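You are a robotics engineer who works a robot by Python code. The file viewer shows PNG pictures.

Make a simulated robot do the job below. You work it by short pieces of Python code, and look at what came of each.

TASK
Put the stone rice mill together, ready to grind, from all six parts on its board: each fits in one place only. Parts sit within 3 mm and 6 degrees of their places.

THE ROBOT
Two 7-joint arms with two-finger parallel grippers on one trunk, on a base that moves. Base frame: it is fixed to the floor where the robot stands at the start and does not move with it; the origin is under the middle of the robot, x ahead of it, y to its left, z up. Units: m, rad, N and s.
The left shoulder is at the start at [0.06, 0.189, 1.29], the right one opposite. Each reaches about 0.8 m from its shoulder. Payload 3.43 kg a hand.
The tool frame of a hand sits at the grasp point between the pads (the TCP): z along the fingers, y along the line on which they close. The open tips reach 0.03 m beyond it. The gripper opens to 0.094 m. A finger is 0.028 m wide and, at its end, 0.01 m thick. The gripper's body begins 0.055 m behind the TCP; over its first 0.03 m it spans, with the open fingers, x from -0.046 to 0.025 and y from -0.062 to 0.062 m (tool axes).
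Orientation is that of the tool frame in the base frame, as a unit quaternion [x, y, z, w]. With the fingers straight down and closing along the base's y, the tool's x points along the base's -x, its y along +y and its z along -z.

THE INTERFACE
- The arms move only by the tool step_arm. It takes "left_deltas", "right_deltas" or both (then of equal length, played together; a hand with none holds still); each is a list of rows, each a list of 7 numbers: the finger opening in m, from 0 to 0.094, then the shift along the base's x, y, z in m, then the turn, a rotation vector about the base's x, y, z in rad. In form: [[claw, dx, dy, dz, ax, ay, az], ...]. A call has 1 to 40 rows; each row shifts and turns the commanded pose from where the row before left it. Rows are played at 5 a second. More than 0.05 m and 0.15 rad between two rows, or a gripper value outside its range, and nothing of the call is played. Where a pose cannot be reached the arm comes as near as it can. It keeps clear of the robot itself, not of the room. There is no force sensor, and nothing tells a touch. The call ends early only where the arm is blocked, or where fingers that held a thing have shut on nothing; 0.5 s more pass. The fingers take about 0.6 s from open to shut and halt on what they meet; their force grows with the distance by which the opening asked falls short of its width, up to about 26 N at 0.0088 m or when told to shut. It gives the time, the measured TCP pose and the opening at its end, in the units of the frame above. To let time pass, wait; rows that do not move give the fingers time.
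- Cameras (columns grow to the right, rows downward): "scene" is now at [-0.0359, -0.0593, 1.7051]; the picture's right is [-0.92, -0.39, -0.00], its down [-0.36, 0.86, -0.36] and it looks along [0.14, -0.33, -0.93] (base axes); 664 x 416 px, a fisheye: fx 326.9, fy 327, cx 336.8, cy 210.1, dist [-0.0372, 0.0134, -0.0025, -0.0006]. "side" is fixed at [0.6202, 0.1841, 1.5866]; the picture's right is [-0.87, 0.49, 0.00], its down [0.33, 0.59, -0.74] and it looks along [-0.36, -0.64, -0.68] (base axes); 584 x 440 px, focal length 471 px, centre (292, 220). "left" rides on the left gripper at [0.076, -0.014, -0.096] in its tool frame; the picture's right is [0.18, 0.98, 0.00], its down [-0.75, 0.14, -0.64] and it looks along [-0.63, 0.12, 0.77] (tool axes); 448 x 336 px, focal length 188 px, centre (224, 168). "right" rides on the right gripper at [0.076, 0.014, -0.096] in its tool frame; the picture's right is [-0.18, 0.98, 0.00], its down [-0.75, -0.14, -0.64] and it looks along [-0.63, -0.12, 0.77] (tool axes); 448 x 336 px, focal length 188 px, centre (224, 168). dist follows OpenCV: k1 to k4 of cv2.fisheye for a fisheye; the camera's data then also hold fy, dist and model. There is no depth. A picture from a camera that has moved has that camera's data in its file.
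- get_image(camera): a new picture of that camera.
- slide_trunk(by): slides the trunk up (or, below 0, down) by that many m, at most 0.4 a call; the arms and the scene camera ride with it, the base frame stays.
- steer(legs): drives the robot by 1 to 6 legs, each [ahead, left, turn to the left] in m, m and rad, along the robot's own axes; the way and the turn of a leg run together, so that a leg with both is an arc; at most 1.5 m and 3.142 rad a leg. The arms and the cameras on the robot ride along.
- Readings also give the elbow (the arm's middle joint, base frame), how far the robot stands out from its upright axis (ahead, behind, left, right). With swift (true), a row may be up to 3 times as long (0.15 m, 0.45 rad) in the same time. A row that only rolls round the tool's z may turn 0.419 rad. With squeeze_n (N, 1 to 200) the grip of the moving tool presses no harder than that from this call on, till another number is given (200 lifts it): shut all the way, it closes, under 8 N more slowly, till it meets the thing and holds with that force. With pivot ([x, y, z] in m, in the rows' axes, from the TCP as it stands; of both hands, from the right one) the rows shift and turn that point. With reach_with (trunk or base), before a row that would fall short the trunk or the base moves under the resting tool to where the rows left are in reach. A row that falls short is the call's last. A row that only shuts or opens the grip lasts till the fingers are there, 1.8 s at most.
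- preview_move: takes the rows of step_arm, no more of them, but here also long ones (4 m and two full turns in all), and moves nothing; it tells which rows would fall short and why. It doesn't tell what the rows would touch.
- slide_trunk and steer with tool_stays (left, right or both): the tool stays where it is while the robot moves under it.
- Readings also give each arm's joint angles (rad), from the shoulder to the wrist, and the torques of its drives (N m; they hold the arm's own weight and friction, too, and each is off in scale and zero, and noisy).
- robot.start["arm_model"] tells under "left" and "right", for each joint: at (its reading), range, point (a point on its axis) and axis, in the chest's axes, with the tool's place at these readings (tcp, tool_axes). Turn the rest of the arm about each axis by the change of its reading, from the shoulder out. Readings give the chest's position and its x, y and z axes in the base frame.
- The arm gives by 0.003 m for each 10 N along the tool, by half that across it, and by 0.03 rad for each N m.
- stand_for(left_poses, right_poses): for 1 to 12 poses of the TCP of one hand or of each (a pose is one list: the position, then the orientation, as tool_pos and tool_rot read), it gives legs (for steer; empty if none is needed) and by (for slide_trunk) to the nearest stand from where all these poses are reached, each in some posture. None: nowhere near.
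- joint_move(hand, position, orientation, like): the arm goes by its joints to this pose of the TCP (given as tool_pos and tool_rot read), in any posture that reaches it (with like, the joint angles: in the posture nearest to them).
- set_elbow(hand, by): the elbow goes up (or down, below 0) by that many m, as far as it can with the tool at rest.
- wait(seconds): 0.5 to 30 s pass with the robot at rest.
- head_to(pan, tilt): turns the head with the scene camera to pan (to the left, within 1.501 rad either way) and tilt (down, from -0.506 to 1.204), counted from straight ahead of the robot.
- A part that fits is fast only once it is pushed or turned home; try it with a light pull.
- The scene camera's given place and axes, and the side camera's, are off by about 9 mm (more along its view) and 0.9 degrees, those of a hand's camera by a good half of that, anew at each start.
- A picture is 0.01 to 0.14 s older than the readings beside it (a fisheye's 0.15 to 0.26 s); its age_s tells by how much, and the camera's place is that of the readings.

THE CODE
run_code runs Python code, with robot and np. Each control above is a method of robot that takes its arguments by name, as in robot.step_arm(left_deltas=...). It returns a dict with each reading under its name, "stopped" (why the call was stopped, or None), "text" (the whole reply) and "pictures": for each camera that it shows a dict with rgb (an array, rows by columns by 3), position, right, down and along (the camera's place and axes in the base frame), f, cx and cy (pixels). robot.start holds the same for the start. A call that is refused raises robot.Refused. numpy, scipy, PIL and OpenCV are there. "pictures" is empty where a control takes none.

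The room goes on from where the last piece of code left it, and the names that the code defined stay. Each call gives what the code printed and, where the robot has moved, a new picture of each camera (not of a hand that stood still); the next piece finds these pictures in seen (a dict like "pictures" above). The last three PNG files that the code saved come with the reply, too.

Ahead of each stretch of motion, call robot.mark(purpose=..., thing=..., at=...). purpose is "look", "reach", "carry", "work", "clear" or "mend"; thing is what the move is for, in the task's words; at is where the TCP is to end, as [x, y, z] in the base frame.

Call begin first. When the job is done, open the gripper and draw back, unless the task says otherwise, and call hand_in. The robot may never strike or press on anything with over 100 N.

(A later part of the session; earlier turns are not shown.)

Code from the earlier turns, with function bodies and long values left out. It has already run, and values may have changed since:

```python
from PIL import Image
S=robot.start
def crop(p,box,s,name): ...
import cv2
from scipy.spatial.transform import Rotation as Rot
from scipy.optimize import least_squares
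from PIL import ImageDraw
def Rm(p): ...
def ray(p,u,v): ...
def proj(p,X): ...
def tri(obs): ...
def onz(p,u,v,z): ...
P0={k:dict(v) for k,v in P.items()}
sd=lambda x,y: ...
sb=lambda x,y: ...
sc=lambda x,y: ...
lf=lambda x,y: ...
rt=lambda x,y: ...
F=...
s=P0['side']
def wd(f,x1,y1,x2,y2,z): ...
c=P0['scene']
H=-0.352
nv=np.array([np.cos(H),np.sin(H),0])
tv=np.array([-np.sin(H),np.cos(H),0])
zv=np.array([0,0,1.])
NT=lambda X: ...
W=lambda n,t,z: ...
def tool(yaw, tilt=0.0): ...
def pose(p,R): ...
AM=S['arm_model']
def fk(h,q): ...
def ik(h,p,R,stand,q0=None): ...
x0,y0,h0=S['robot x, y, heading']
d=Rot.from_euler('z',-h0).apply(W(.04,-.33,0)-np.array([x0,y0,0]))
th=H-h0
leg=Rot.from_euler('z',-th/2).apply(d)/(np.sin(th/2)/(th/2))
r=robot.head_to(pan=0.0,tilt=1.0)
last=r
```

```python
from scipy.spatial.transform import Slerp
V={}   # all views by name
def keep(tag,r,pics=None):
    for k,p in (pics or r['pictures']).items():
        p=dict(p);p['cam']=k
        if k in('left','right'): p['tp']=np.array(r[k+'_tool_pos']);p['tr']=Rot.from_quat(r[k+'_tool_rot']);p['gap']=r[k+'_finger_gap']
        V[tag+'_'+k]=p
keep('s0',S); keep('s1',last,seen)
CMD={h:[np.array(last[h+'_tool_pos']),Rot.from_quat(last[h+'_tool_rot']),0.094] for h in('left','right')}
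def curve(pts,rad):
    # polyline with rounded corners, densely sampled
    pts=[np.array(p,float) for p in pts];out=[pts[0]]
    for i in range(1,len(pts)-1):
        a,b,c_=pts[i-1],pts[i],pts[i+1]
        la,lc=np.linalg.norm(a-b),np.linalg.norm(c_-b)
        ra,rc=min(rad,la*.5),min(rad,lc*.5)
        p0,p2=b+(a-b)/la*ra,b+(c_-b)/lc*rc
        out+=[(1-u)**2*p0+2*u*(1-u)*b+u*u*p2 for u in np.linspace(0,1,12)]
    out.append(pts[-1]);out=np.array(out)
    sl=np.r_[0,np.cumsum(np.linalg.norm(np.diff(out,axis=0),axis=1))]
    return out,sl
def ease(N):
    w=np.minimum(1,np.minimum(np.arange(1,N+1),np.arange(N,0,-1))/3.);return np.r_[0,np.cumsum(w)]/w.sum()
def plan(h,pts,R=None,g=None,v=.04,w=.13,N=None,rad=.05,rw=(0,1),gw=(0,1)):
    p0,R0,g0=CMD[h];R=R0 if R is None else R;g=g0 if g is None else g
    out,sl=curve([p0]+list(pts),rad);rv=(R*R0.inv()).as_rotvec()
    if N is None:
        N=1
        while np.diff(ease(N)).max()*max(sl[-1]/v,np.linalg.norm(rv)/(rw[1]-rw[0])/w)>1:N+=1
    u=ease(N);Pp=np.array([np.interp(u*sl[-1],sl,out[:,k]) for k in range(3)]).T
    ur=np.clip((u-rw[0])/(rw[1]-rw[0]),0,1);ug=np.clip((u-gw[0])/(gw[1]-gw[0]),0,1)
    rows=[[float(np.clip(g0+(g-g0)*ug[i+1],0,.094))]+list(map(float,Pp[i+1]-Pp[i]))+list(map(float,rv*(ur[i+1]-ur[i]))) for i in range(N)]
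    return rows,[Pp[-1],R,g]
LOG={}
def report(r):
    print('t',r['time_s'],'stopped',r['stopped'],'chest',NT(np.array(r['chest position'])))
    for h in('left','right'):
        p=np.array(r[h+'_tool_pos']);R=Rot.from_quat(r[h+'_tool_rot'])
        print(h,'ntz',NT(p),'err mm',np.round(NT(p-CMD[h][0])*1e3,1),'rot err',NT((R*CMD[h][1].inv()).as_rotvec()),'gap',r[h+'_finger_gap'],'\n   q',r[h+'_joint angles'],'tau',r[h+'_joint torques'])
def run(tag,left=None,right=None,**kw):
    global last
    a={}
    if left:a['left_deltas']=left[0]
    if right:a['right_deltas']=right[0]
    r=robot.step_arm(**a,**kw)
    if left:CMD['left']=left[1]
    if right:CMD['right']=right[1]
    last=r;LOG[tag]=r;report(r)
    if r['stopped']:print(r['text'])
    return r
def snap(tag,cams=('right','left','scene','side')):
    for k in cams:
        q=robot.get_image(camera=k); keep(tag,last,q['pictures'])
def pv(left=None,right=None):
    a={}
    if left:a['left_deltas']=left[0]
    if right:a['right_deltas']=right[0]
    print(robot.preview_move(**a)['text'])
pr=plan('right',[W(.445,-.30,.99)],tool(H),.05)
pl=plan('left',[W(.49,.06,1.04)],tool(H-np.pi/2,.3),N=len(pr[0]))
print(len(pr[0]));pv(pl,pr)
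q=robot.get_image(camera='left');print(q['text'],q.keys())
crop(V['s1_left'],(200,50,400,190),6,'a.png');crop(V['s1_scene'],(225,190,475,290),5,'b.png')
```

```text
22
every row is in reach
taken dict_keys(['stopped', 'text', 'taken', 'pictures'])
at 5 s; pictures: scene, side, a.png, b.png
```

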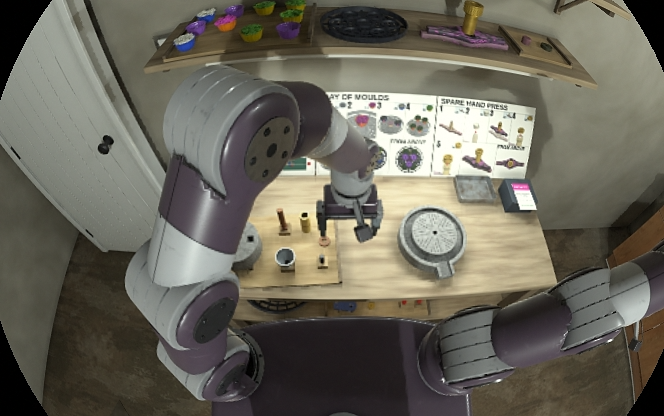

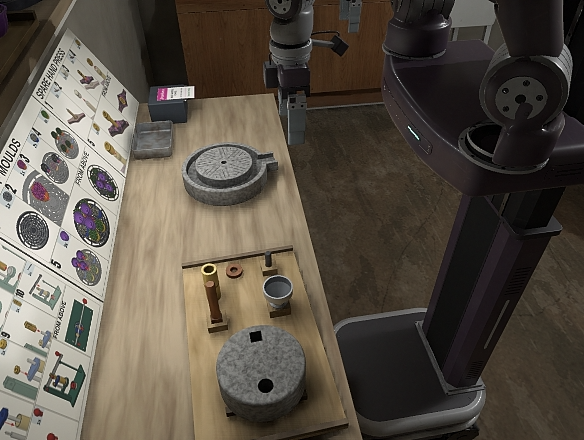

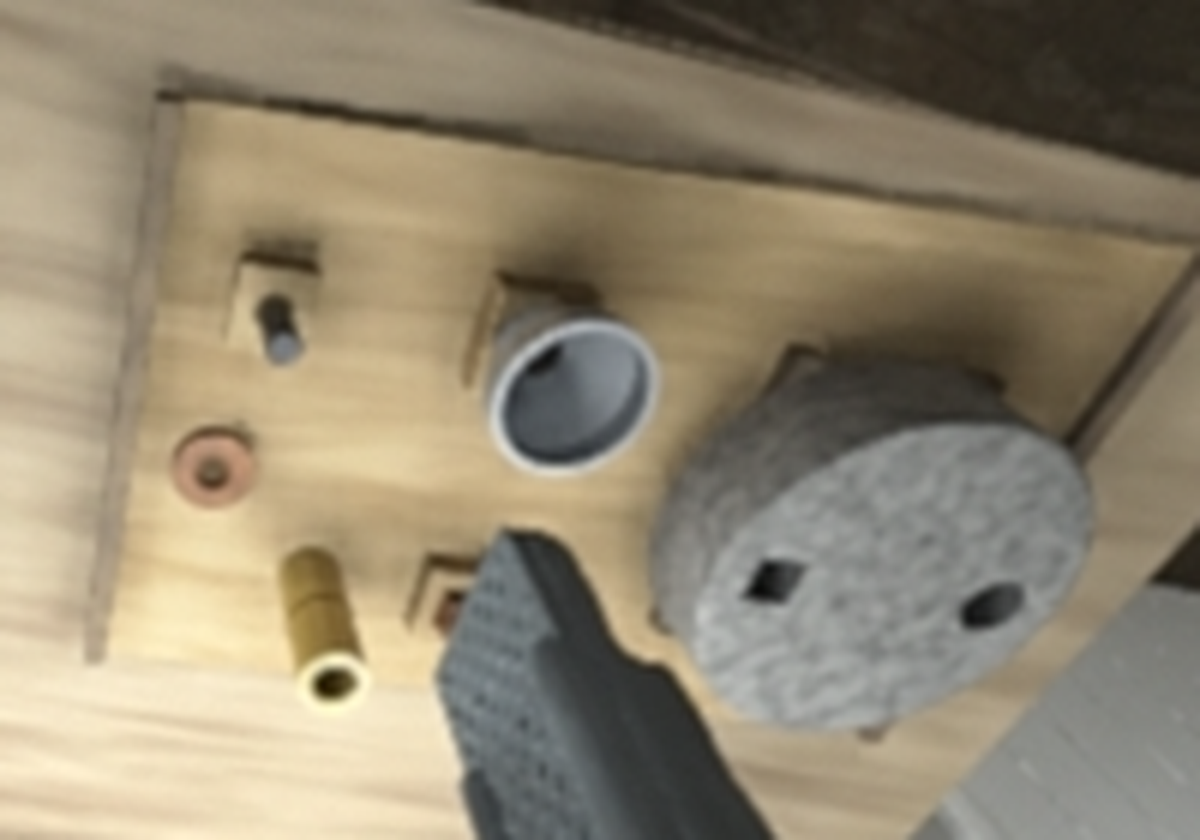

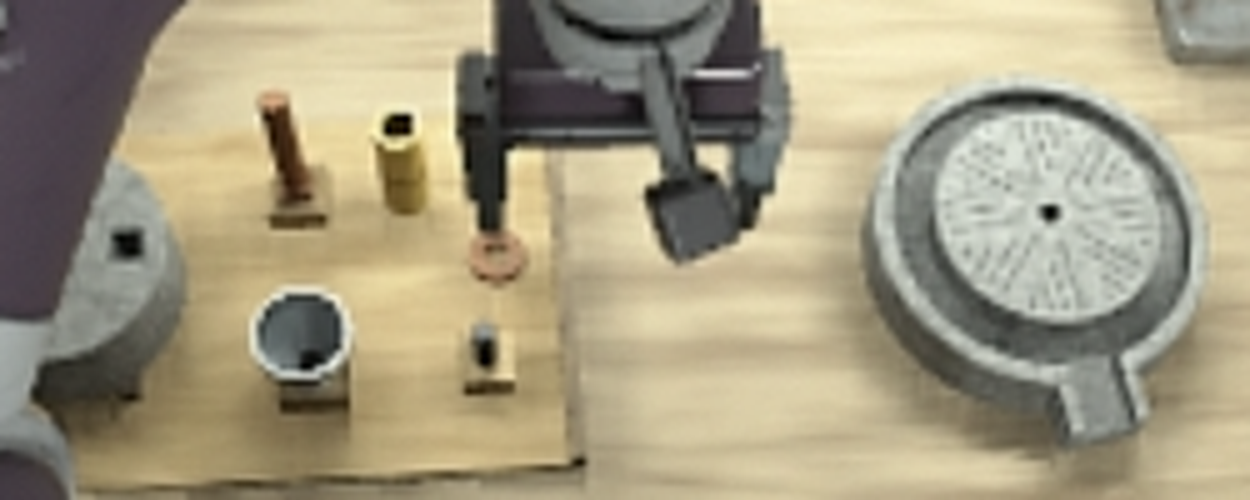

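```python
def snap(tag,cams=('right','left','scene','side'),n=4):
    for k in cams:
        qs=[robot.get_image(camera=k)['pictures'][k] for _ in range(n)]
        p=dict(qs[-1]);p['rgb']=np.round(np.mean([q['rgb'].astype(float) for q in qs],axis=0)).astype(np.uint8)
        keep(tag,last,{k:p})
snap('s1')
pr=plan('right',[W(.43,-.33,.985),W(.452,-.293,.95)],tool(H),.05)
pl=plan('left',[W(.49,.06,1.02)],tool(H-np.pi/2,.3),N=len(pr[0]))
robot.mark(purpose='reach',thing='pivot pin',at=[0.326,-0.431,0.877])
r=run('a1',pl,pr);snap('a1')
crop(V['a1_right'],(100,40,448,240),3.5,'a.png');crop(V['a1_left'],(60,30,380,230),3.5,'b.png')
```

```text
t 11.1 stopped None chest [ 0.046  -0.3375  1.2922]
left ntz [0.488  0.0608 1.0206] err mm [-2.   0.8  0.6] rot err [-0.0029  0.0013  0.0025] gap 0.0938 
   q [0.611, 0.855, 0.382, 1.274, 0.333, 0.836, -2.435] tau [-0.6, -20.88, -13.14, -3.09, 0.25, 0.28, -0.05]
right ntz [ 0.4517 -0.2916  0.9509] err mm [-0.3  1.4  0.9] rot err [0.0036 0.0027 0.0043] gap 0.0492 
   q [-0.592, 1.134, -0.054, 1.742, 0.017, 0.318, 0.576] tau [-0.01, -14.43, -6.96, -3.04, 0.03, 0.25, -0.04]
at 11 s; pictures: scene, right, left, side, a.png, b.png
```

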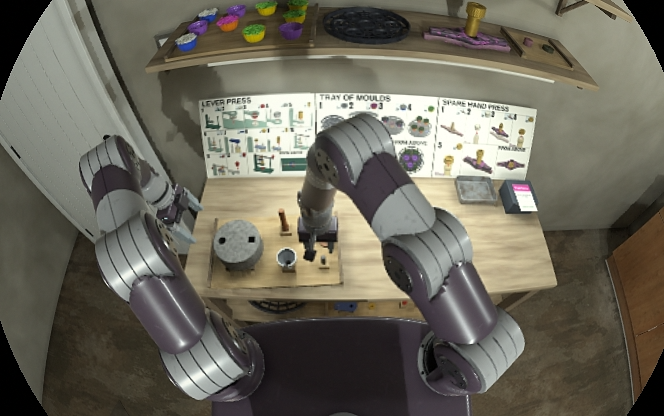

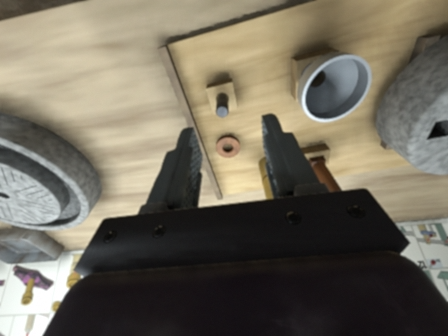

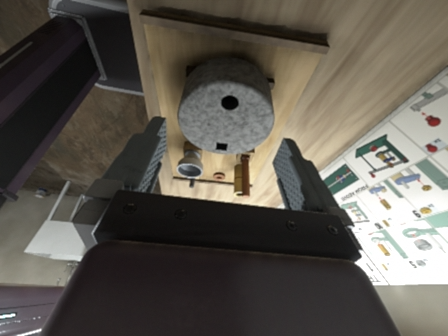

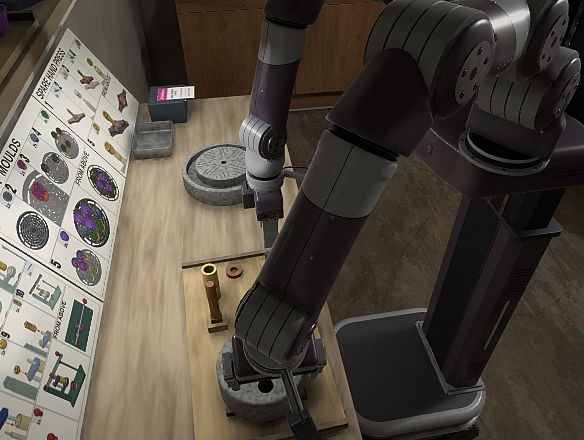

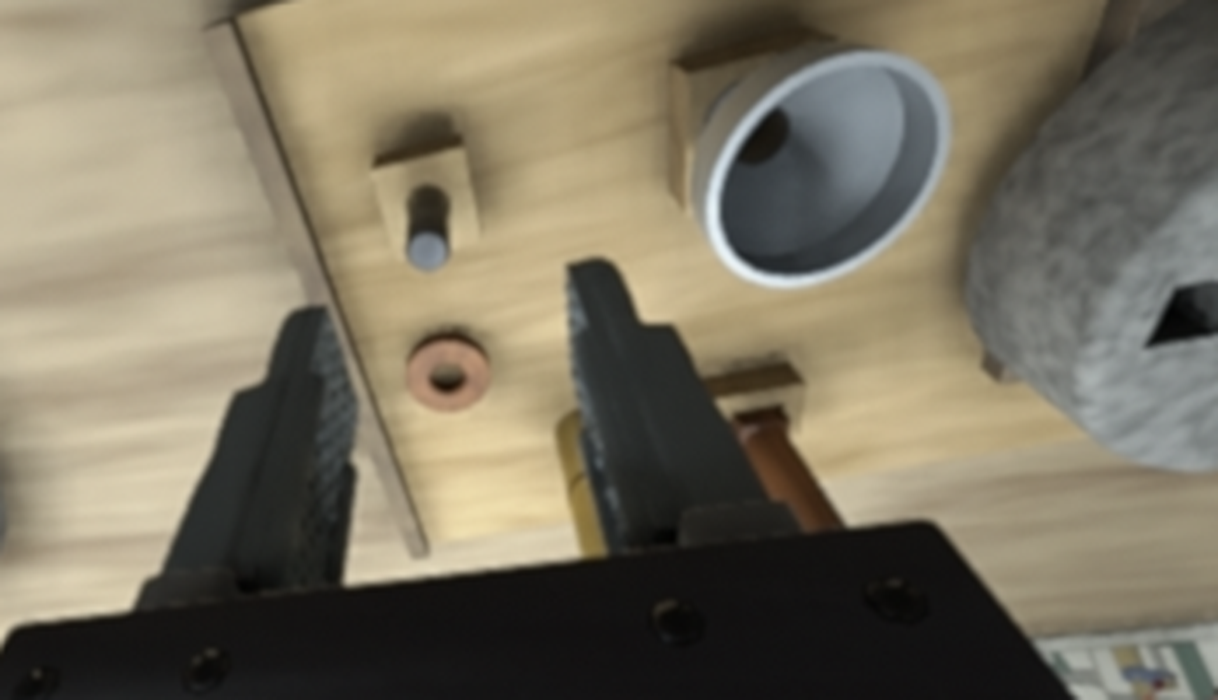

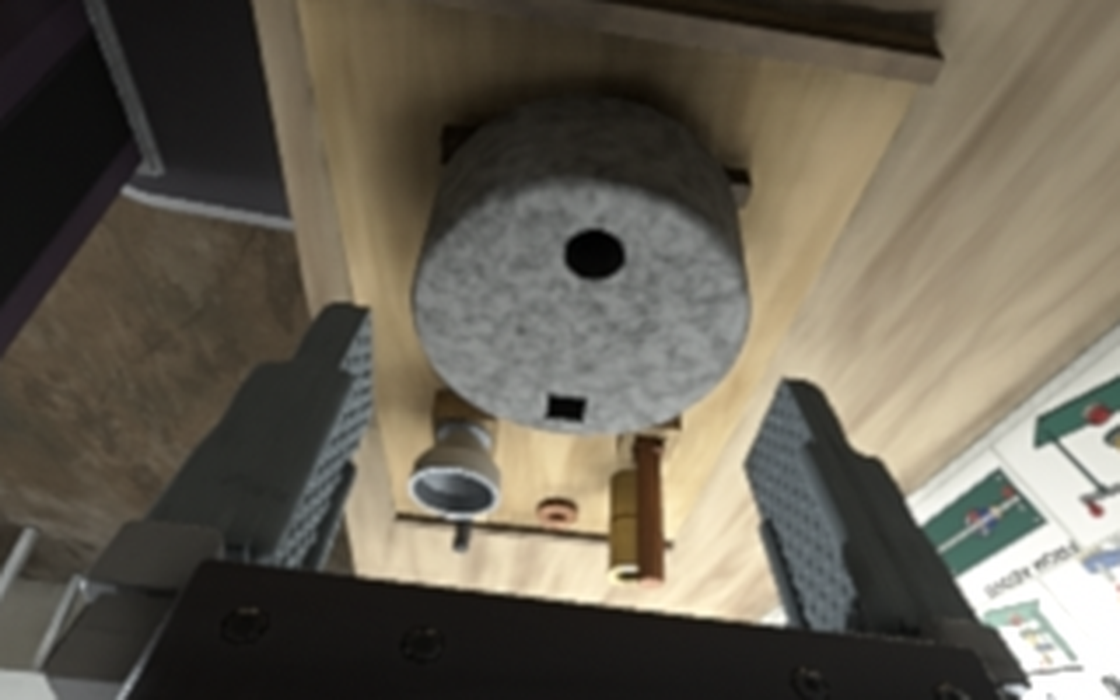

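```python
OBS=[]
def add(view,x0,y0,s_,**pts):
    for k,(x,y) in pts.items(): OBS.append((view,k,x0+x/s_,y0+y/s_))
add('s0_side',170,230,5,sq=(429,532),rnd=(478,779),peg=(199,269),slv=(195,196),wsh=(320,199),pin=(490,114),fun=(539,285))
add('s0_side',120,70,6,hole=(621,553))
add('s0_scene',150,120,6,sq=(361,466),rnd=(234,608),peg=(387,217),slv=(505,156),wsh=(673,208),pin=(744,249),fun=(594,388))
add('s0_left',0,0,5,sq=(509,502),peg=(148,584),fun=(196,189))
add('s0_right',130,90,7,hole=(376,587))
add('s1_left',200,50,6,sq=(775,581),rnd=(992,606),slv=(332,683),wsh=(214,468),pin=(284,347),fun=(573,397))
add('s1_scene',225,190,5,sq=(127,243),peg=(272,100),slv=(398,124),wsh=(498,255),pin=(484,331),fun=(301,333),hole=(1050,212))
add('a1_right',100,40,3.5,pin=(428,250),wsh=(448,374),fun=(820,173))
add('a1_left',60,30,3.5,rnd=(595,254),sq=(566,408),fun=(455,491),wsh=(557,513))
def tiles(items,name,half=12,s_=10,cols=5):
    n=len(items);T=2*half*s_;im=Image.new('RGB',(T*min(cols,n),T*((n-1)//cols+1)))
    for i,(v,k,u,w) in enumerate(items):
        M=np.array([[1/s_,0,u-half-.5+.5/s_],[0,1/s_,w-half-.5+.5/s_]])
        a=cv2.warpAffine(V[v]['rgb'],M,(T,T),flags=cv2.INTER_CUBIC|cv2.WARP_INVERSE_MAP)
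        t=Image.fromarray(a);d=ImageDraw.Draw(t);d.line([T/2-6,T/2,T/2+6,T/2],fill='red');d.line([T/2,T/2-6,T/2,T/2+6],fill='red');d.text((2,2),f'{v} {k} {u:.1f},{w:.1f}',fill='cyan')
        im.paste(t,(T*(i%cols),T*(i//cols)))
    im.save(name)
def tool2w(p,X): return p['tp']+p['tr'].apply(X)
it=[]
for v in('s0_right','a1_right','s1_left','a1_left'):
    p=V[v]
    print(v,p['tr'].inv().apply(p['position']-p['tp']),(p['tr'].inv().as_matrix()@Rm(p)).T.ravel())
    for sy in(-1,1):
        for sx in (1,-1):
            u,w=proj(p,tool2w(p,[.014*sx,sy*p['gap']/2,.03]))[0];it.append((v,f'{sx},{sy}',u,w))
tiles(it,'a.png',half=14,cols=4)
tiles([('s1_left','hole',82.5,110.5),('a1_right','hole',4,195.5),('a1_left','pin',191.5,186.5),('a1_left','peg',246,196),('a1_left','slv',239,193.5),('a1_scene','hole',436,233)],'b.png')
```

```text
s0_right [ 0.0769  0.0144 -0.0946] [-0.186   0.9825  0.0014 -0.7523 -0.1415 -0.6435 -0.6321 -0.1207  0.7655]
a1_right [ 0.0765  0.0157 -0.0979] [-0.1853  0.9827 -0.0001 -0.7542 -0.1423 -0.6411 -0.6301 -0.1188  0.7674]
s1_left [ 0.0756 -0.0141 -0.0947] [ 0.1833  0.983   0.0008 -0.7545  0.1412 -0.641  -0.6302  0.1169  0.7676]
a1_left [ 0.077  -0.0129 -0.0948] [ 0.1815  0.9834  0.0006 -0.7542  0.1396 -0.6418 -0.6312  0.116   0.7668]
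at 11 s; pictures: a.png, b.png
```

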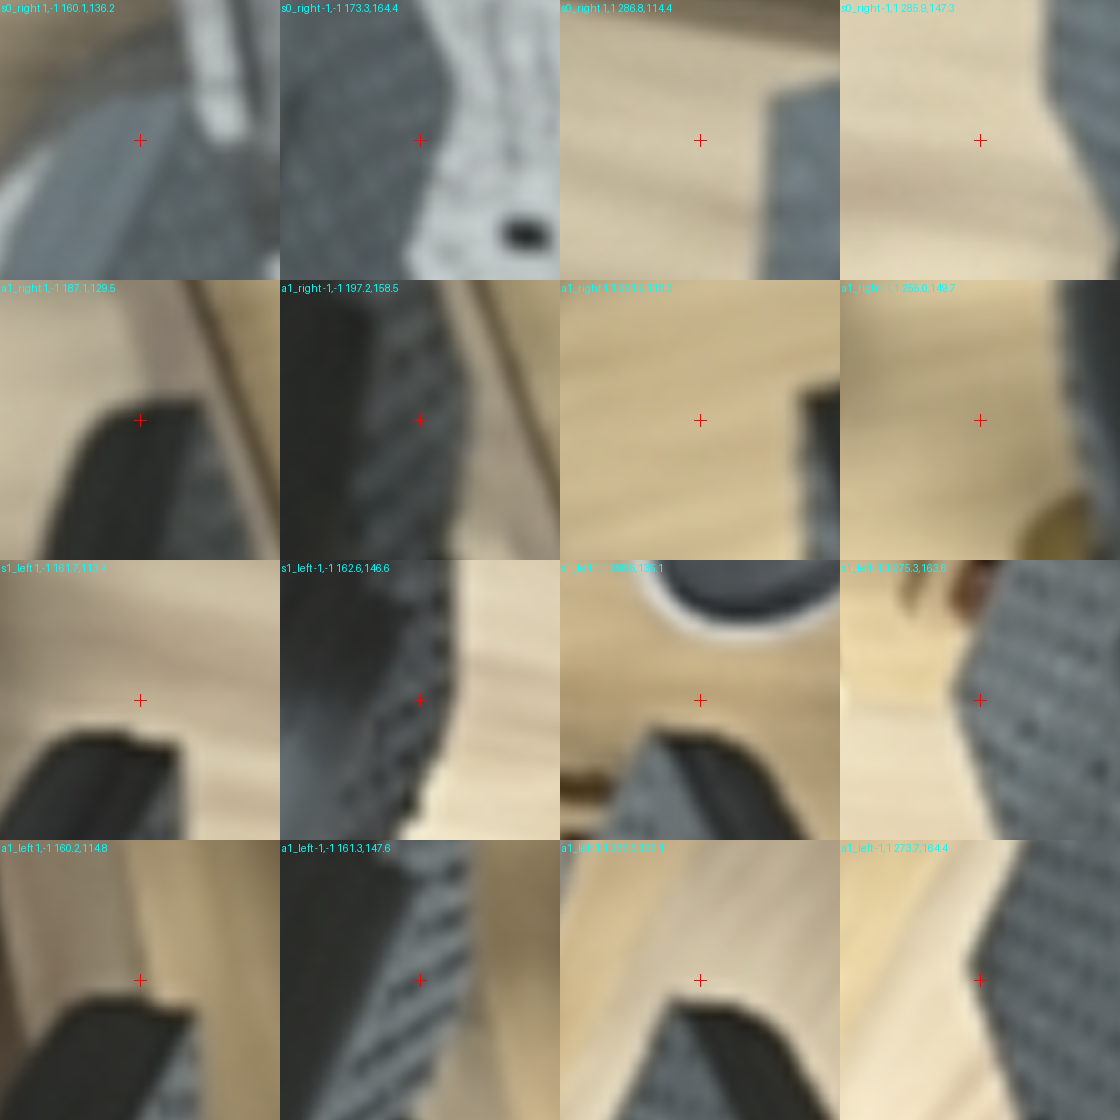

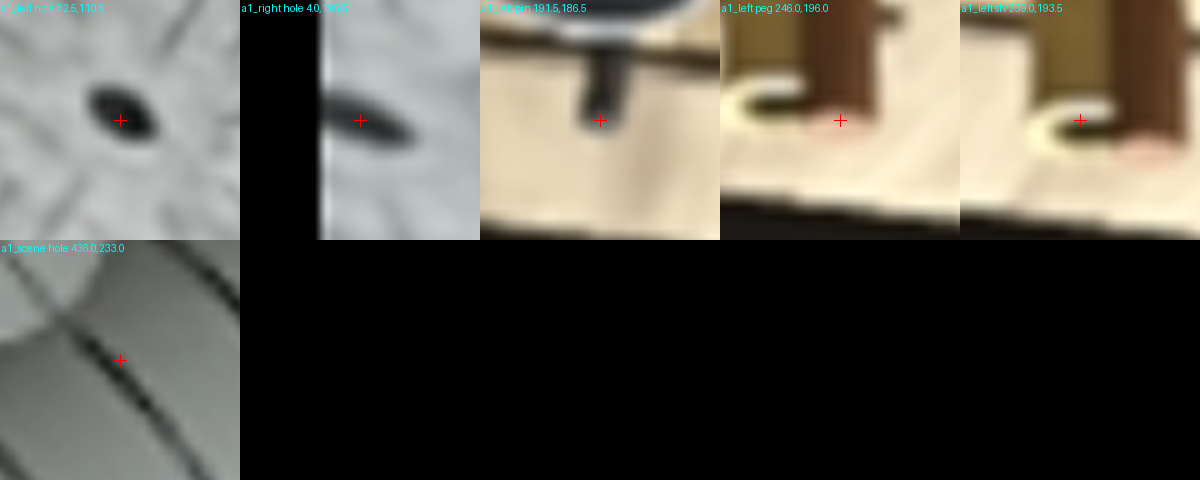

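```python
add('s1_left',0,0,1,hole=(82.7,109.8));add('a1_right',0,0,1,hole=(4.0,195.5));add('a1_left',0,0,1,pin=(191.5,187.0),peg=(246,196.8),slv=(240,194.6))
FO=[]
offs={0:(5.3,-5.2,1.2),1:(3.6,-4.6,.8),2:(6.8,-4.3,.4),3:(6.3,-4.6,.8),4:(6.2,-2.,.4),5:(5.3,-3,1.5),6:(10,-3.,.4),8:(4.,4.4,.4),9:(3.8,-1,1.5),10:(-5,2.8,.4),11:(-2.9,-1.2,.6)}
for i,(du,dv,sg) in offs.items():
    v,k,u,w=it[i];sx,sy=map(int,k.split(','));FO.append((V[v]['cam'],sx,sy,V[v]['gap'],u+du,w+dv,sg))
def nom(h):
    sgn=1 if h=='right' else -1
    M=np.array([[-.184*sgn,.983,0],[-.754,-.141*sgn,-.642],[-.631,-.118*sgn,.767]]).T
    return np.array([.076,.014*sgn,-.096]),Rot.from_matrix(M)
def toolpose(p):
    t,R=nom(p['cam']);R2=Rot.from_matrix(Rm(p))*R.inv()
    Rt=Rot.concatenate([R2,p['tr']]).mean();return (p['tp']+p['position']-Rt.apply(t))/2,Rt
CAL={k:np.zeros(6) for k in('left','right','scene','side')};DV={};PT={};ODO=np.zeros(3);FG=np.zeros(3)
def tp_(v):
    p=V[v]
    if 'tpm' not in p:p['tpm']=toolpose(p)
    d=DV.get(v,np.zeros(6));return p['tpm'][0]+d[:3],Rot.from_rotvec(d[3:])*p['tpm'][1]
def mk(p,pos,R):
    q=dict(p);M=R.as_matrix();q.update(position=pos,right=M[:,0],down=M[:,1],along=M[:,2]);return q
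NOM={h:nom(h) for h in('left','right')}
def mount(h):
    t,R=NOM[h];return t+CAL[h][:3],Rot.from_rotvec(CAL[h][3:])*R
def cam(v):
    p=V[v];k=p['cam'];d=DV.get(v,np.zeros(6))
    if k in('left','right'):
        a,Rt=tp_(v);t,R=mount(k);pos,R=a+Rt.apply(t),Rt*R
    else:
        R=Rot.from_matrix(Rm(p));pos=p['position']+R.apply(CAL[k][:3]);R=R*Rot.from_rotvec(CAL[k][3:])
        if k=='scene':pos=pos+d[:3];R=Rot.from_rotvec(d[3:])*R
    if v.startswith('s0') and k!='side':
        Q=Rot.from_euler('z',ODO[2]);pos=Q.apply(pos)+np.r_[ODO[:2],0];R=Q*R
    return mk(p,pos,R)
def tcam(h): return mk(V['s0_'+h],*mount(h))
def BA(show=True):
    global ODO,FG
    views=sorted({o[0] for o in OBS if V[o[0]]['cam']!='side'});names=sorted({o[1] for o in OBS})
    for k in names:
        if k not in PT:PT[k]=tri([(cam(v),u,w) for v,n,u,w in OBS if n==k])[0]
    x0=np.r_[np.concatenate(list(CAL.values())),ODO,FG,np.concatenate([DV.get(v,np.zeros(6)) for v in views]),np.concatenate([PT[k] for k in names])]
    def f(x):
        global ODO,FG
        i=0;res=[]
        for k in CAL:
            CAL[k]=x[i:i+6];i+=6;res.append(CAL[k]/([.003,.003,.003,.006,.006,.006] if k in('left','right') else [.005,.005,.008,.01,.01,.01]))
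        ODO=x[i:i+3];FG=x[i+3:i+6];i+=6;res+=[ODO/.003,FG/[.001,.001,.0005]]
        for v in views:DV[v]=x[i:i+6];i+=6;res.append(DV[v]/[.0006,.0006,.0006,.0012,.0012,.0012])
        for k in names:PT[k]=x[i:i+3];i+=3
        for h,sx,sy,g,u,w,sg in FO:res.append((proj(tcam(h),[sx*(.014+FG[0]),sy*(g/2+FG[2]),.03+FG[1]])[0]-[u,w])/[.4,sg])
        C={v:cam(v) for v in {o[0] for o in OBS}}
        for v,k,u,w in OBS:res.append((proj(C[v],PT[k])[0]-[u,w])/.35)
        return np.concatenate(res)
    r=least_squares(f,x0,x_scale=.001,loss='soft_l1',f_scale=2);e=f(r.x)
    sd_=np.sqrt(np.diag(np.linalg.inv(r.jac.T@r.jac)))
    if show:
        for j,k in enumerate(CAL):print(k,CAL[k],'+-',sd_[6*j:6*j+6])
        print('odo',ODO,'fg',FG,'cost',r.cost,len(e)-len(x0))
        for j,k in enumerate(names):print(k,NT(PT[k]),'+-',sd_[-3*len(names):][3*j:3*j+3])
        ee=e[-2*len(OBS):].reshape(-1,2)*.35
        print([(o[0],o[1],np.round(a,1)) for o,a in zip(OBS,ee) if np.abs(a).max()>.6])
BA()
```

```text
left [ 0.0059 -0.0024 -0.0081 -0.006   0.0058 -0.0025] +- [0.0007 0.0004 0.0012 0.0021 0.0025 0.002 ]
right [-0.0016 -0.0044  0.0001  0.0015 -0.0015  0.001 ] +- [0.0008 0.0005 0.0012 0.0033 0.0044 0.0024]
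scene [ 0.      0.0007 -0.001   0.002   0.0036  0.0155] +- [0.004  0.0039 0.0026 0.0041 0.0041 0.0028]
side [-0.0002  0.0006  0.0025 -0.0002  0.0006  0.0031] +- [0.0034 0.0034 0.0034 0.0033 0.0034 0.0043]
odo [ 0.0006 -0.0009  0.    ] fg [-0.0008  0.0003  0.0005] cost 24.7916830376655 86
fun [ 0.4495 -0.1938  0.8725] +- [0.0006 0.0007 0.0012]
hole [ 0.5279 -0.6485  0.8559] +- [0.0012 0.0013 0.002 ]
peg [ 0.5737 -0.1767  0.9274] +- [0.0007 0.001  0.0014]
pin [ 0.4557 -0.2984  0.861 ] +- [0.0007 0.0007 0.0015]
rnd [0.4991 0.0083 0.8799] +- [0.0007 0.0009 0.0013]
slv [ 0.5783 -0.2469  0.8901] +- [0.0008 0.0009 0.0014]
sq [ 0.5041 -0.0854  0.8804] +- [0.0006 0.0008 0.0013]
wsh [ 0.5305 -0.3042  0.8138] +- [0.0008 0.0008 0.0016]
[]
at 11 s; pictures: none, as the robot has not moved
```

```python
def circ(c_,r_,z=None,n=72):
    a=np.linspace(0,2*np.pi,n+1);return np.c_[c_[0]+r_*np.cos(a),c_[1]+r_*np.sin(a),np.full(n+1,c_[2] if z is None else z)]
def ov(v,center,half,s_,curves=(),cols=('red','lime','cyan','yellow','magenta','orange'),gamma=1.,C=None,grid=0):
    C=C or cam(v)
    u,w=proj(C,center)[0] if len(center)==3 else center
    u,w=round(u),round(w);T=int(2*half*s_)
    M=np.array([[1/s_,0,u-half-.5+.5/s_],[0,1/s_,w-half-.5+.5/s_]])
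    src=(255*(V[v]['rgb']/255.)**gamma).astype(np.uint8)
    t=Image.fromarray(cv2.warpAffine(src,M,(T,T),flags=cv2.INTER_CUBIC|cv2.WARP_INVERSE_MAP));d=ImageDraw.Draw(t)
    for i,cv in enumerate(curves):
        q=(proj(C,cv)-[u-half,w-half])*s_
        for a,b in q:d.ellipse([a-1,b-1,a+.5,b+.5],fill=cols[i%len(cols)])
    d.text((2,2),f'{v} origin {u-half},{w-half} x{s_}',fill='cyan')
    return t
def sheet(ims,name,cols=3):
    T=max(i.width for i in ims);im=Image.new('RGB',(T*min(cols,len(ims)),T*((len(ims)-1)//cols+1)))
    for i,t in enumerate(ims):im.paste(t,(T*(i%cols),T*(i//cols)))
    im.save(name)
cv=[circ(PT['pin'],.006,n=24),circ(PT['pin'],.006,.824,n=24),circ(PT['wsh'],.018,n=40),circ(PT['wsh'],.007,n=24),circ(PT['wsh'],.018,.806,n=40)]
mid=(PT['pin']+PT['wsh'])/2
sheet([ov('s0_side',mid,35,8,cv),ov('a1_right',mid,47,6,cv),ov('s1_left',mid,28,10,cv),ov('a1_left',mid,28,10,cv)],'a.png',2)
# block corners
print(NT(tri([(cam('s0_side'),170+536/5,230+196/5),(cam('a1_right'),100+463/3.5,40+146/3.5),(cam('s1_left'),200+319/6,50+274/6)])[0]))
print(NT(tri([(cam('s0_side'),170+536/5,230+220/5),(cam('a1_right'),100+458/3.5,40+137/3.5)])[0]))
```

```text
[ 0.4396 -0.2842  0.8216]
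[ 0.4401 -0.2848  0.8057]
at 11 s; pictures: a.png
```

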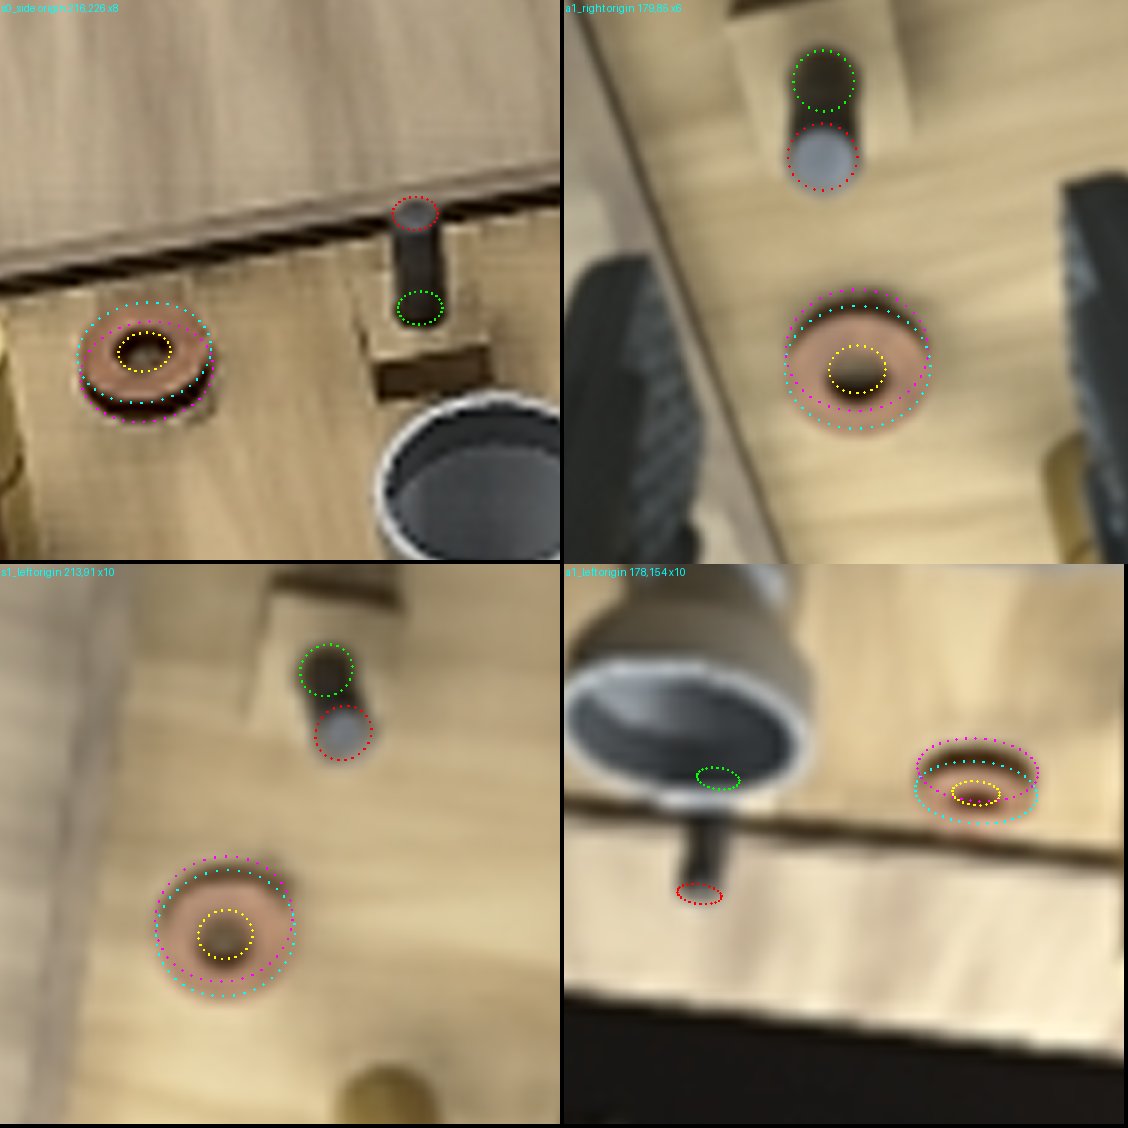

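```python
ERR={'left':[],'right':[]}
def note_err(tag,h):
    a,R=tp_(tag+'_'+h);e=np.r_[NT(a-CMD[h][0])*1e3,NT((R*CMD[h][1].inv()).as_rotvec())*1e3];ERR[h].append(e);V[tag+'_'+h]['cmd']=list(CMD[h]);print(h,'pose-cmd (mm, mrad)',np.round(e,1))
note_err('a1','right');note_err('a1','left')
g=W(.4557,-.2990,.8725)
robot.mark(purpose='reach',thing='pivot pin',at=list(map(float,g)))
r=run('a2',right=plan('right',[g+[0,0,.04],g],g=.03,v=.025));snap('a2',('right','left','side'));note_err('a2','right')
cv=[circ(PT['pin'],.006,n=24),circ(PT['pin'],.006,.822,n=24),circ(PT['wsh'],.018,n=40),circ(PT['fun'],.029,n=60)]
sheet([ov('a2_right',PT['pin'],60,5,cv),ov('a2_left',PT['pin'],30,10,cv)],'a.png')
```

```text
right pose-cmd (mm, mrad) [0.1 1.5 1.8 3.7 3.1 3.4]
left pose-cmd (mm, mrad) [-1.8  1.2 -0.4 -2.9  1.4  0.9]
t 12.9 stopped None chest [ 0.0461 -0.3374  1.2922]
left ntz [0.4881 0.061  1.0206] err mm [-1.9  1.   0.6] rot err [-0.0029  0.0013  0.0025] gap 0.0938 
   q [0.611, 0.855, 0.382, 1.274, 0.333, 0.836, -2.435] tau [-0.47, -20.54, -13.78, -3.15, 0.21, 0.33, -0.04]
right ntz [ 0.4554 -0.297   0.8732] err mm [-0.3  2.   0.7] rot err [-0.0039 -0.0007  0.0043] gap 0.0288 
   q [-0.578, 1.344, -0.017, 1.566, -0.009, 0.25, 0.586] tau [-0.18, -15.54, -6.81, -2.24, -0.04, 0.19, -0.02]
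right pose-cmd (mm, mrad) [-0.6  2.   1.  -2.6 -0.4  3.6]
at 13 s; pictures: scene, right, side, a.png
```

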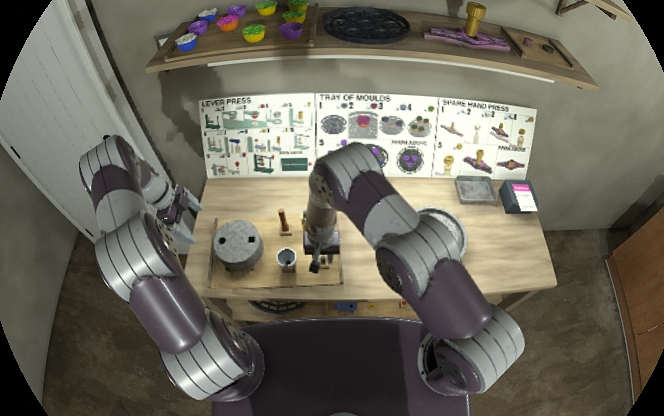

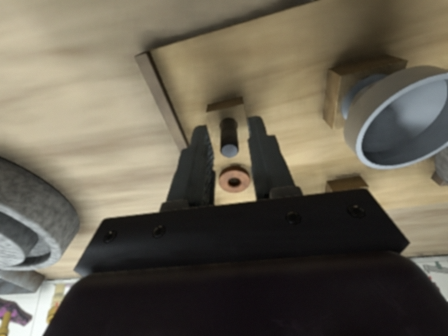

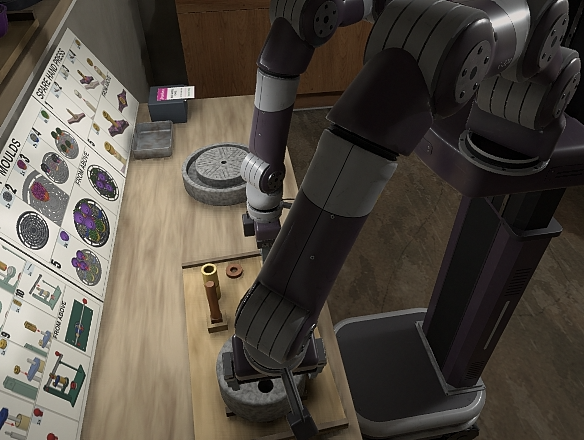

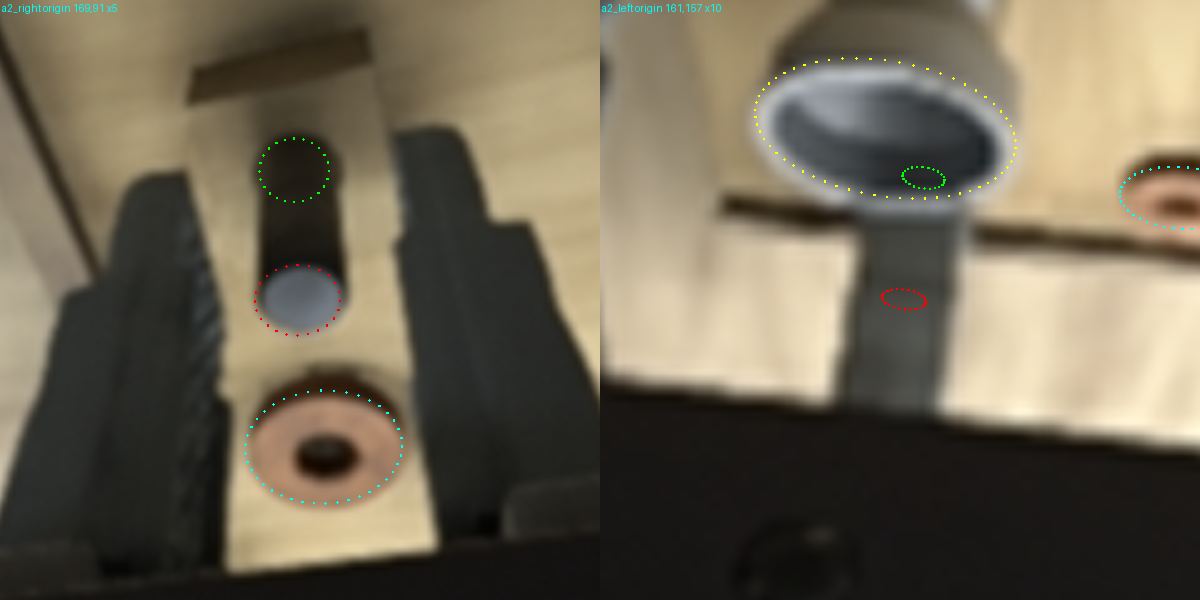

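```python
add('a2_right',169,91,5,pin=(302,299),wsh=(327,451))
def cat(h,*steps):
    # chain several plans into one call
    sv=list(CMD[h]);rows=[]
    for st in steps:
        if isinstance(st,(int,float)):
            rows.append([float(st),0,0,0,0,0,0]);CMD[h]=[CMD[h][0],CMD[h][1],float(st)]
        else:
            r_,e=plan(h,**st);rows+=r_;CMD[h]=e
    e=CMD[h];CMD[h]=sv;return rows,e
p=CMD['right'][0];hv=W(.528,-.6495,.936)
robot.mark(purpose='carry',thing='pivot pin',at=list(map(float,W(.528,-.649,.895))))
r=run('a3',right=cat('right',0.0,dict(pts=[p+[0,0,.09],hv+[0,0,.03],hv],v=.03,rad=.04)));snap('a3');note_err('a3','right')
a,R=tp_('a3_right')
pt=a+R.apply([0,0,.012]);pb=a+R.apply([0,0,.066])
cv=[circ(pt,.006,n=24),circ(pb,.006,n=24),circ(PT['hole'],.007,n=30),circ(PT['hole'],.074,n=150)]
sheet([ov('a3_right',pb,100,6,cv)],'a.png');sheet([ov('a3_side',pb,40,8,cv),ov('a3_scene',pb,40,8,cv)],'b.png')
```

```text
t 17.9 stopped None chest [ 0.0468 -0.3386  1.2934]
left ntz [0.4884 0.0604 1.0209] err mm [-1.6  0.4  0.9] rot err [-0.0029  0.0013  0.0025] gap 0.0938 
   q [0.613, 0.857, 0.38, 1.272, 0.333, 0.838, -2.436] tau [-0.16, -20.85, -13.47, -3.46, 0.2, 0.31, -0.08]
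right ntz [ 0.529  -0.6476  0.935 ] err mm [ 1.   1.9 -1. ] rot err [0.0036 0.0027 0.0003] gap 0.0127 
   q [0.281, 1.175, 0.017, 1.569, 0.005, 0.38, -0.286] tau [-0.59, -15.43, -7.45, -3.09, 0.05, 0.16, 0.0]
right pose-cmd (mm, mrad) [ 0.9  1.8 -1.   2.1  1.5  1.4]
at 18 s; pictures: scene, right, side, a.png, b.png
```

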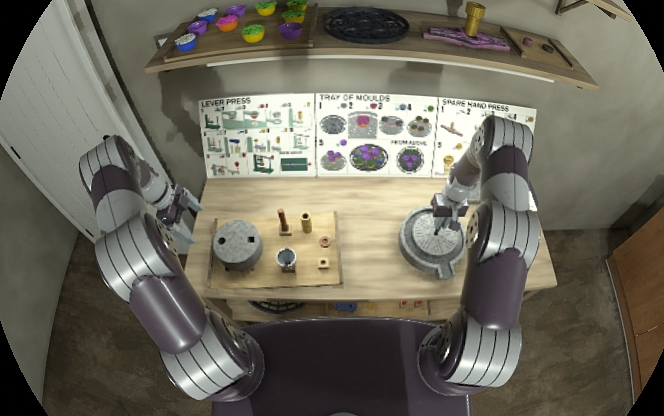

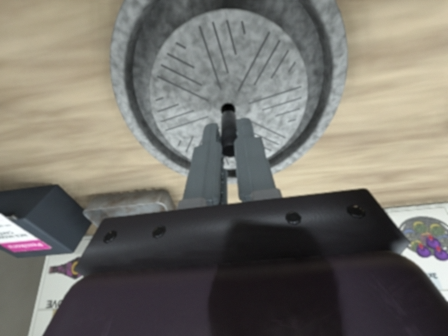

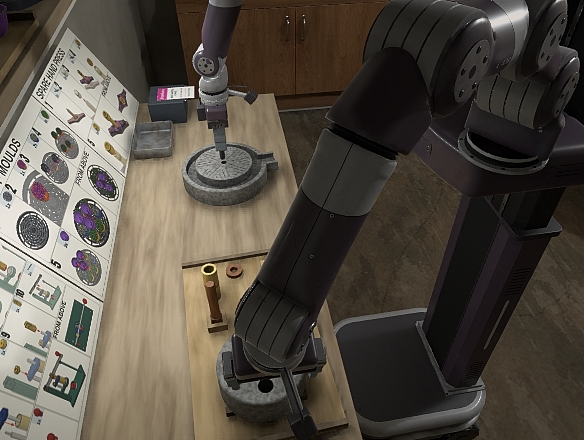

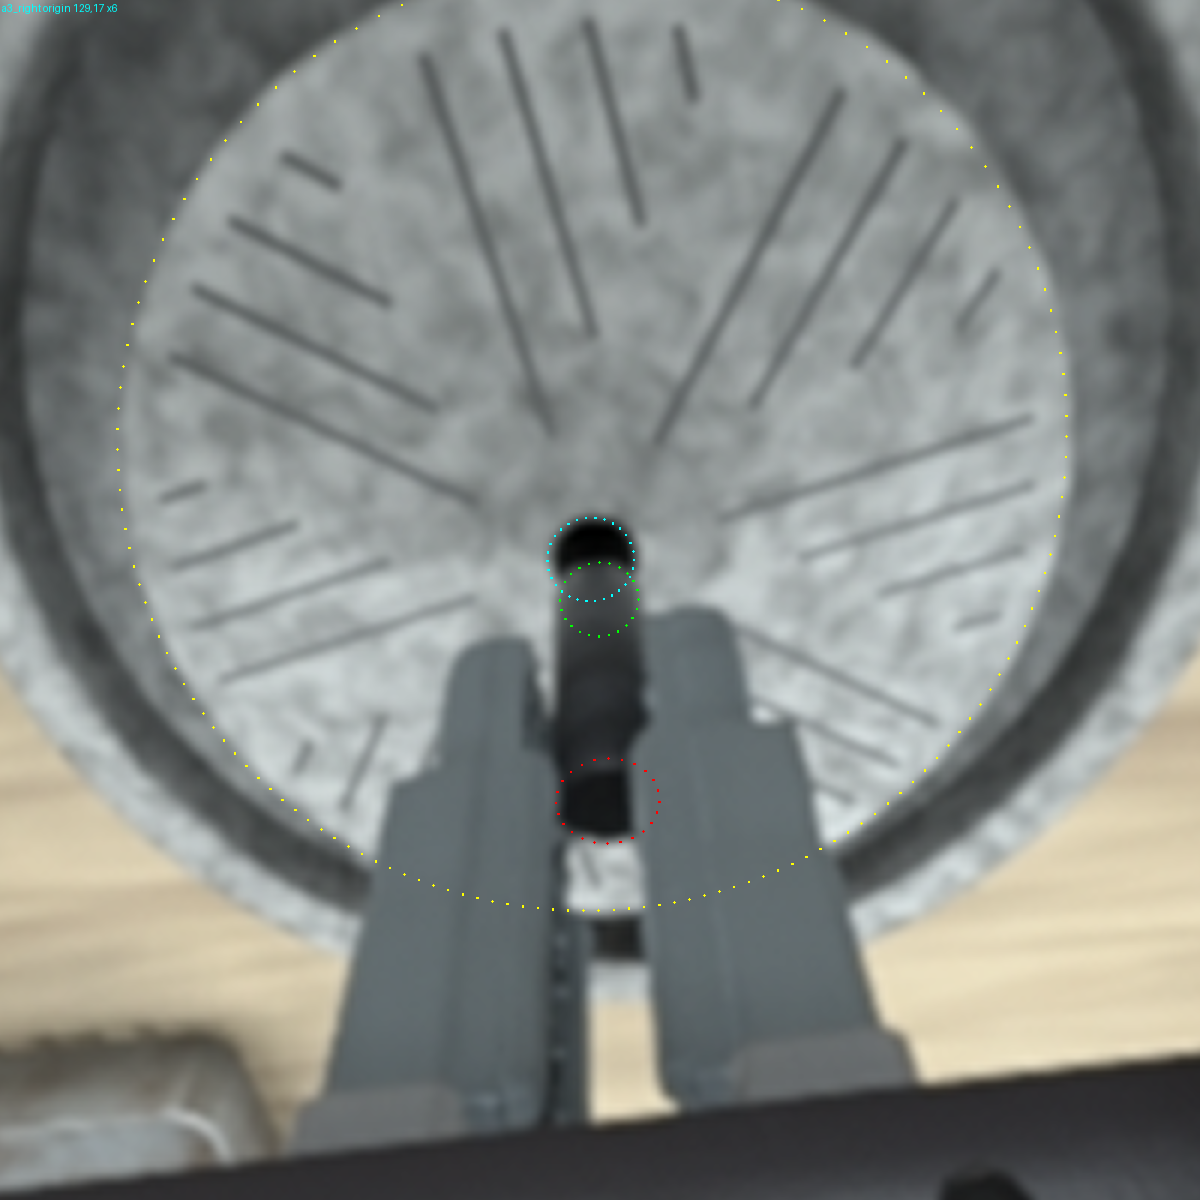

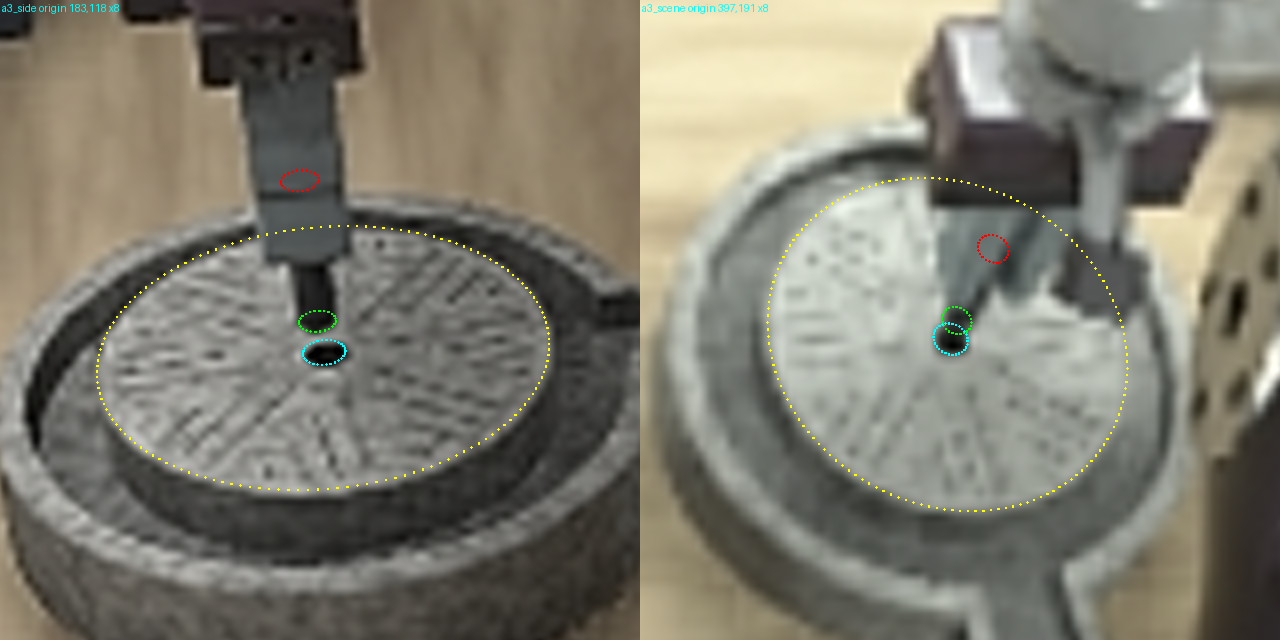

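```python
add('a3_right',129,17,6,hole=(595,561))
def force(h,r,r0):
    # change of drive torques as a force on the tool (ntz)
    p,R,pts,axs=fk(h,r[h+'_joint angles']);J=np.cross(axs,p-pts)
    dt=np.array(r[h+'_joint torques'])-np.array(r0[h+'_joint torques']);w=1/np.array([.4,.4,.35,.25,.05,.05,.05])
    return np.round(-np.linalg.lstsq(J*w[:,None],dt*w,rcond=None)[0],1)
p=CMD['right'][0]
r=run('a4',right=plan('right',[p+W(-.0006,-.0003,-.008),p+W(-.0006,-.0003,-.020)],v=.008));snap('a4',('right','side'));note_err('a4','right');print(force('right',r,LOG['a3']))
def pinview(tag):
    a,R=tp_(tag+'_right');pt=a+R.apply([0,0,.012]);pb=a+R.apply([0,0,.066])
    cv=[circ(pt,.006,n=24),circ(pb,.006,n=24),circ(PT['hole'],.007,n=30)]
    sheet([ov(tag+'_right',(pt+pb)/2,40,7,cv,gamma=.7),ov(tag+'_side',pb,28,10,cv)],'a.png')
pinview('a4')
```

```text
t 19.0 stopped None chest [ 0.0468 -0.3387  1.2934]
left ntz [0.4873 0.0604 1.0212] err mm [-2.7  0.4  1.2] rot err [-0.0029  0.0013  0.0025] gap 0.0938 
   q [0.613, 0.857, 0.38, 1.272, 0.333, 0.838, -2.436] tau [-0.22, -20.74, -13.33, -3.56, 0.18, 0.3, -0.02]
right ntz [ 0.5272 -0.6482  0.9172] err mm [-0.2  1.6  1.2] rot err [0.0032 0.0046 0.0003] gap 0.0127 
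   q [0.283, 1.222, 0.026, 1.532, 0.005, 0.361, -0.286] tau [0.1, -15.96, -7.45, -2.96, 0.06, 0.08, -0.07]
right pose-cmd (mm, mrad) [-0.   2.3  0.7  2.3  3.7  1. ]
[-0.1  0.5 -0.2]
at 19 s; pictures: scene, right, side, a.png
```

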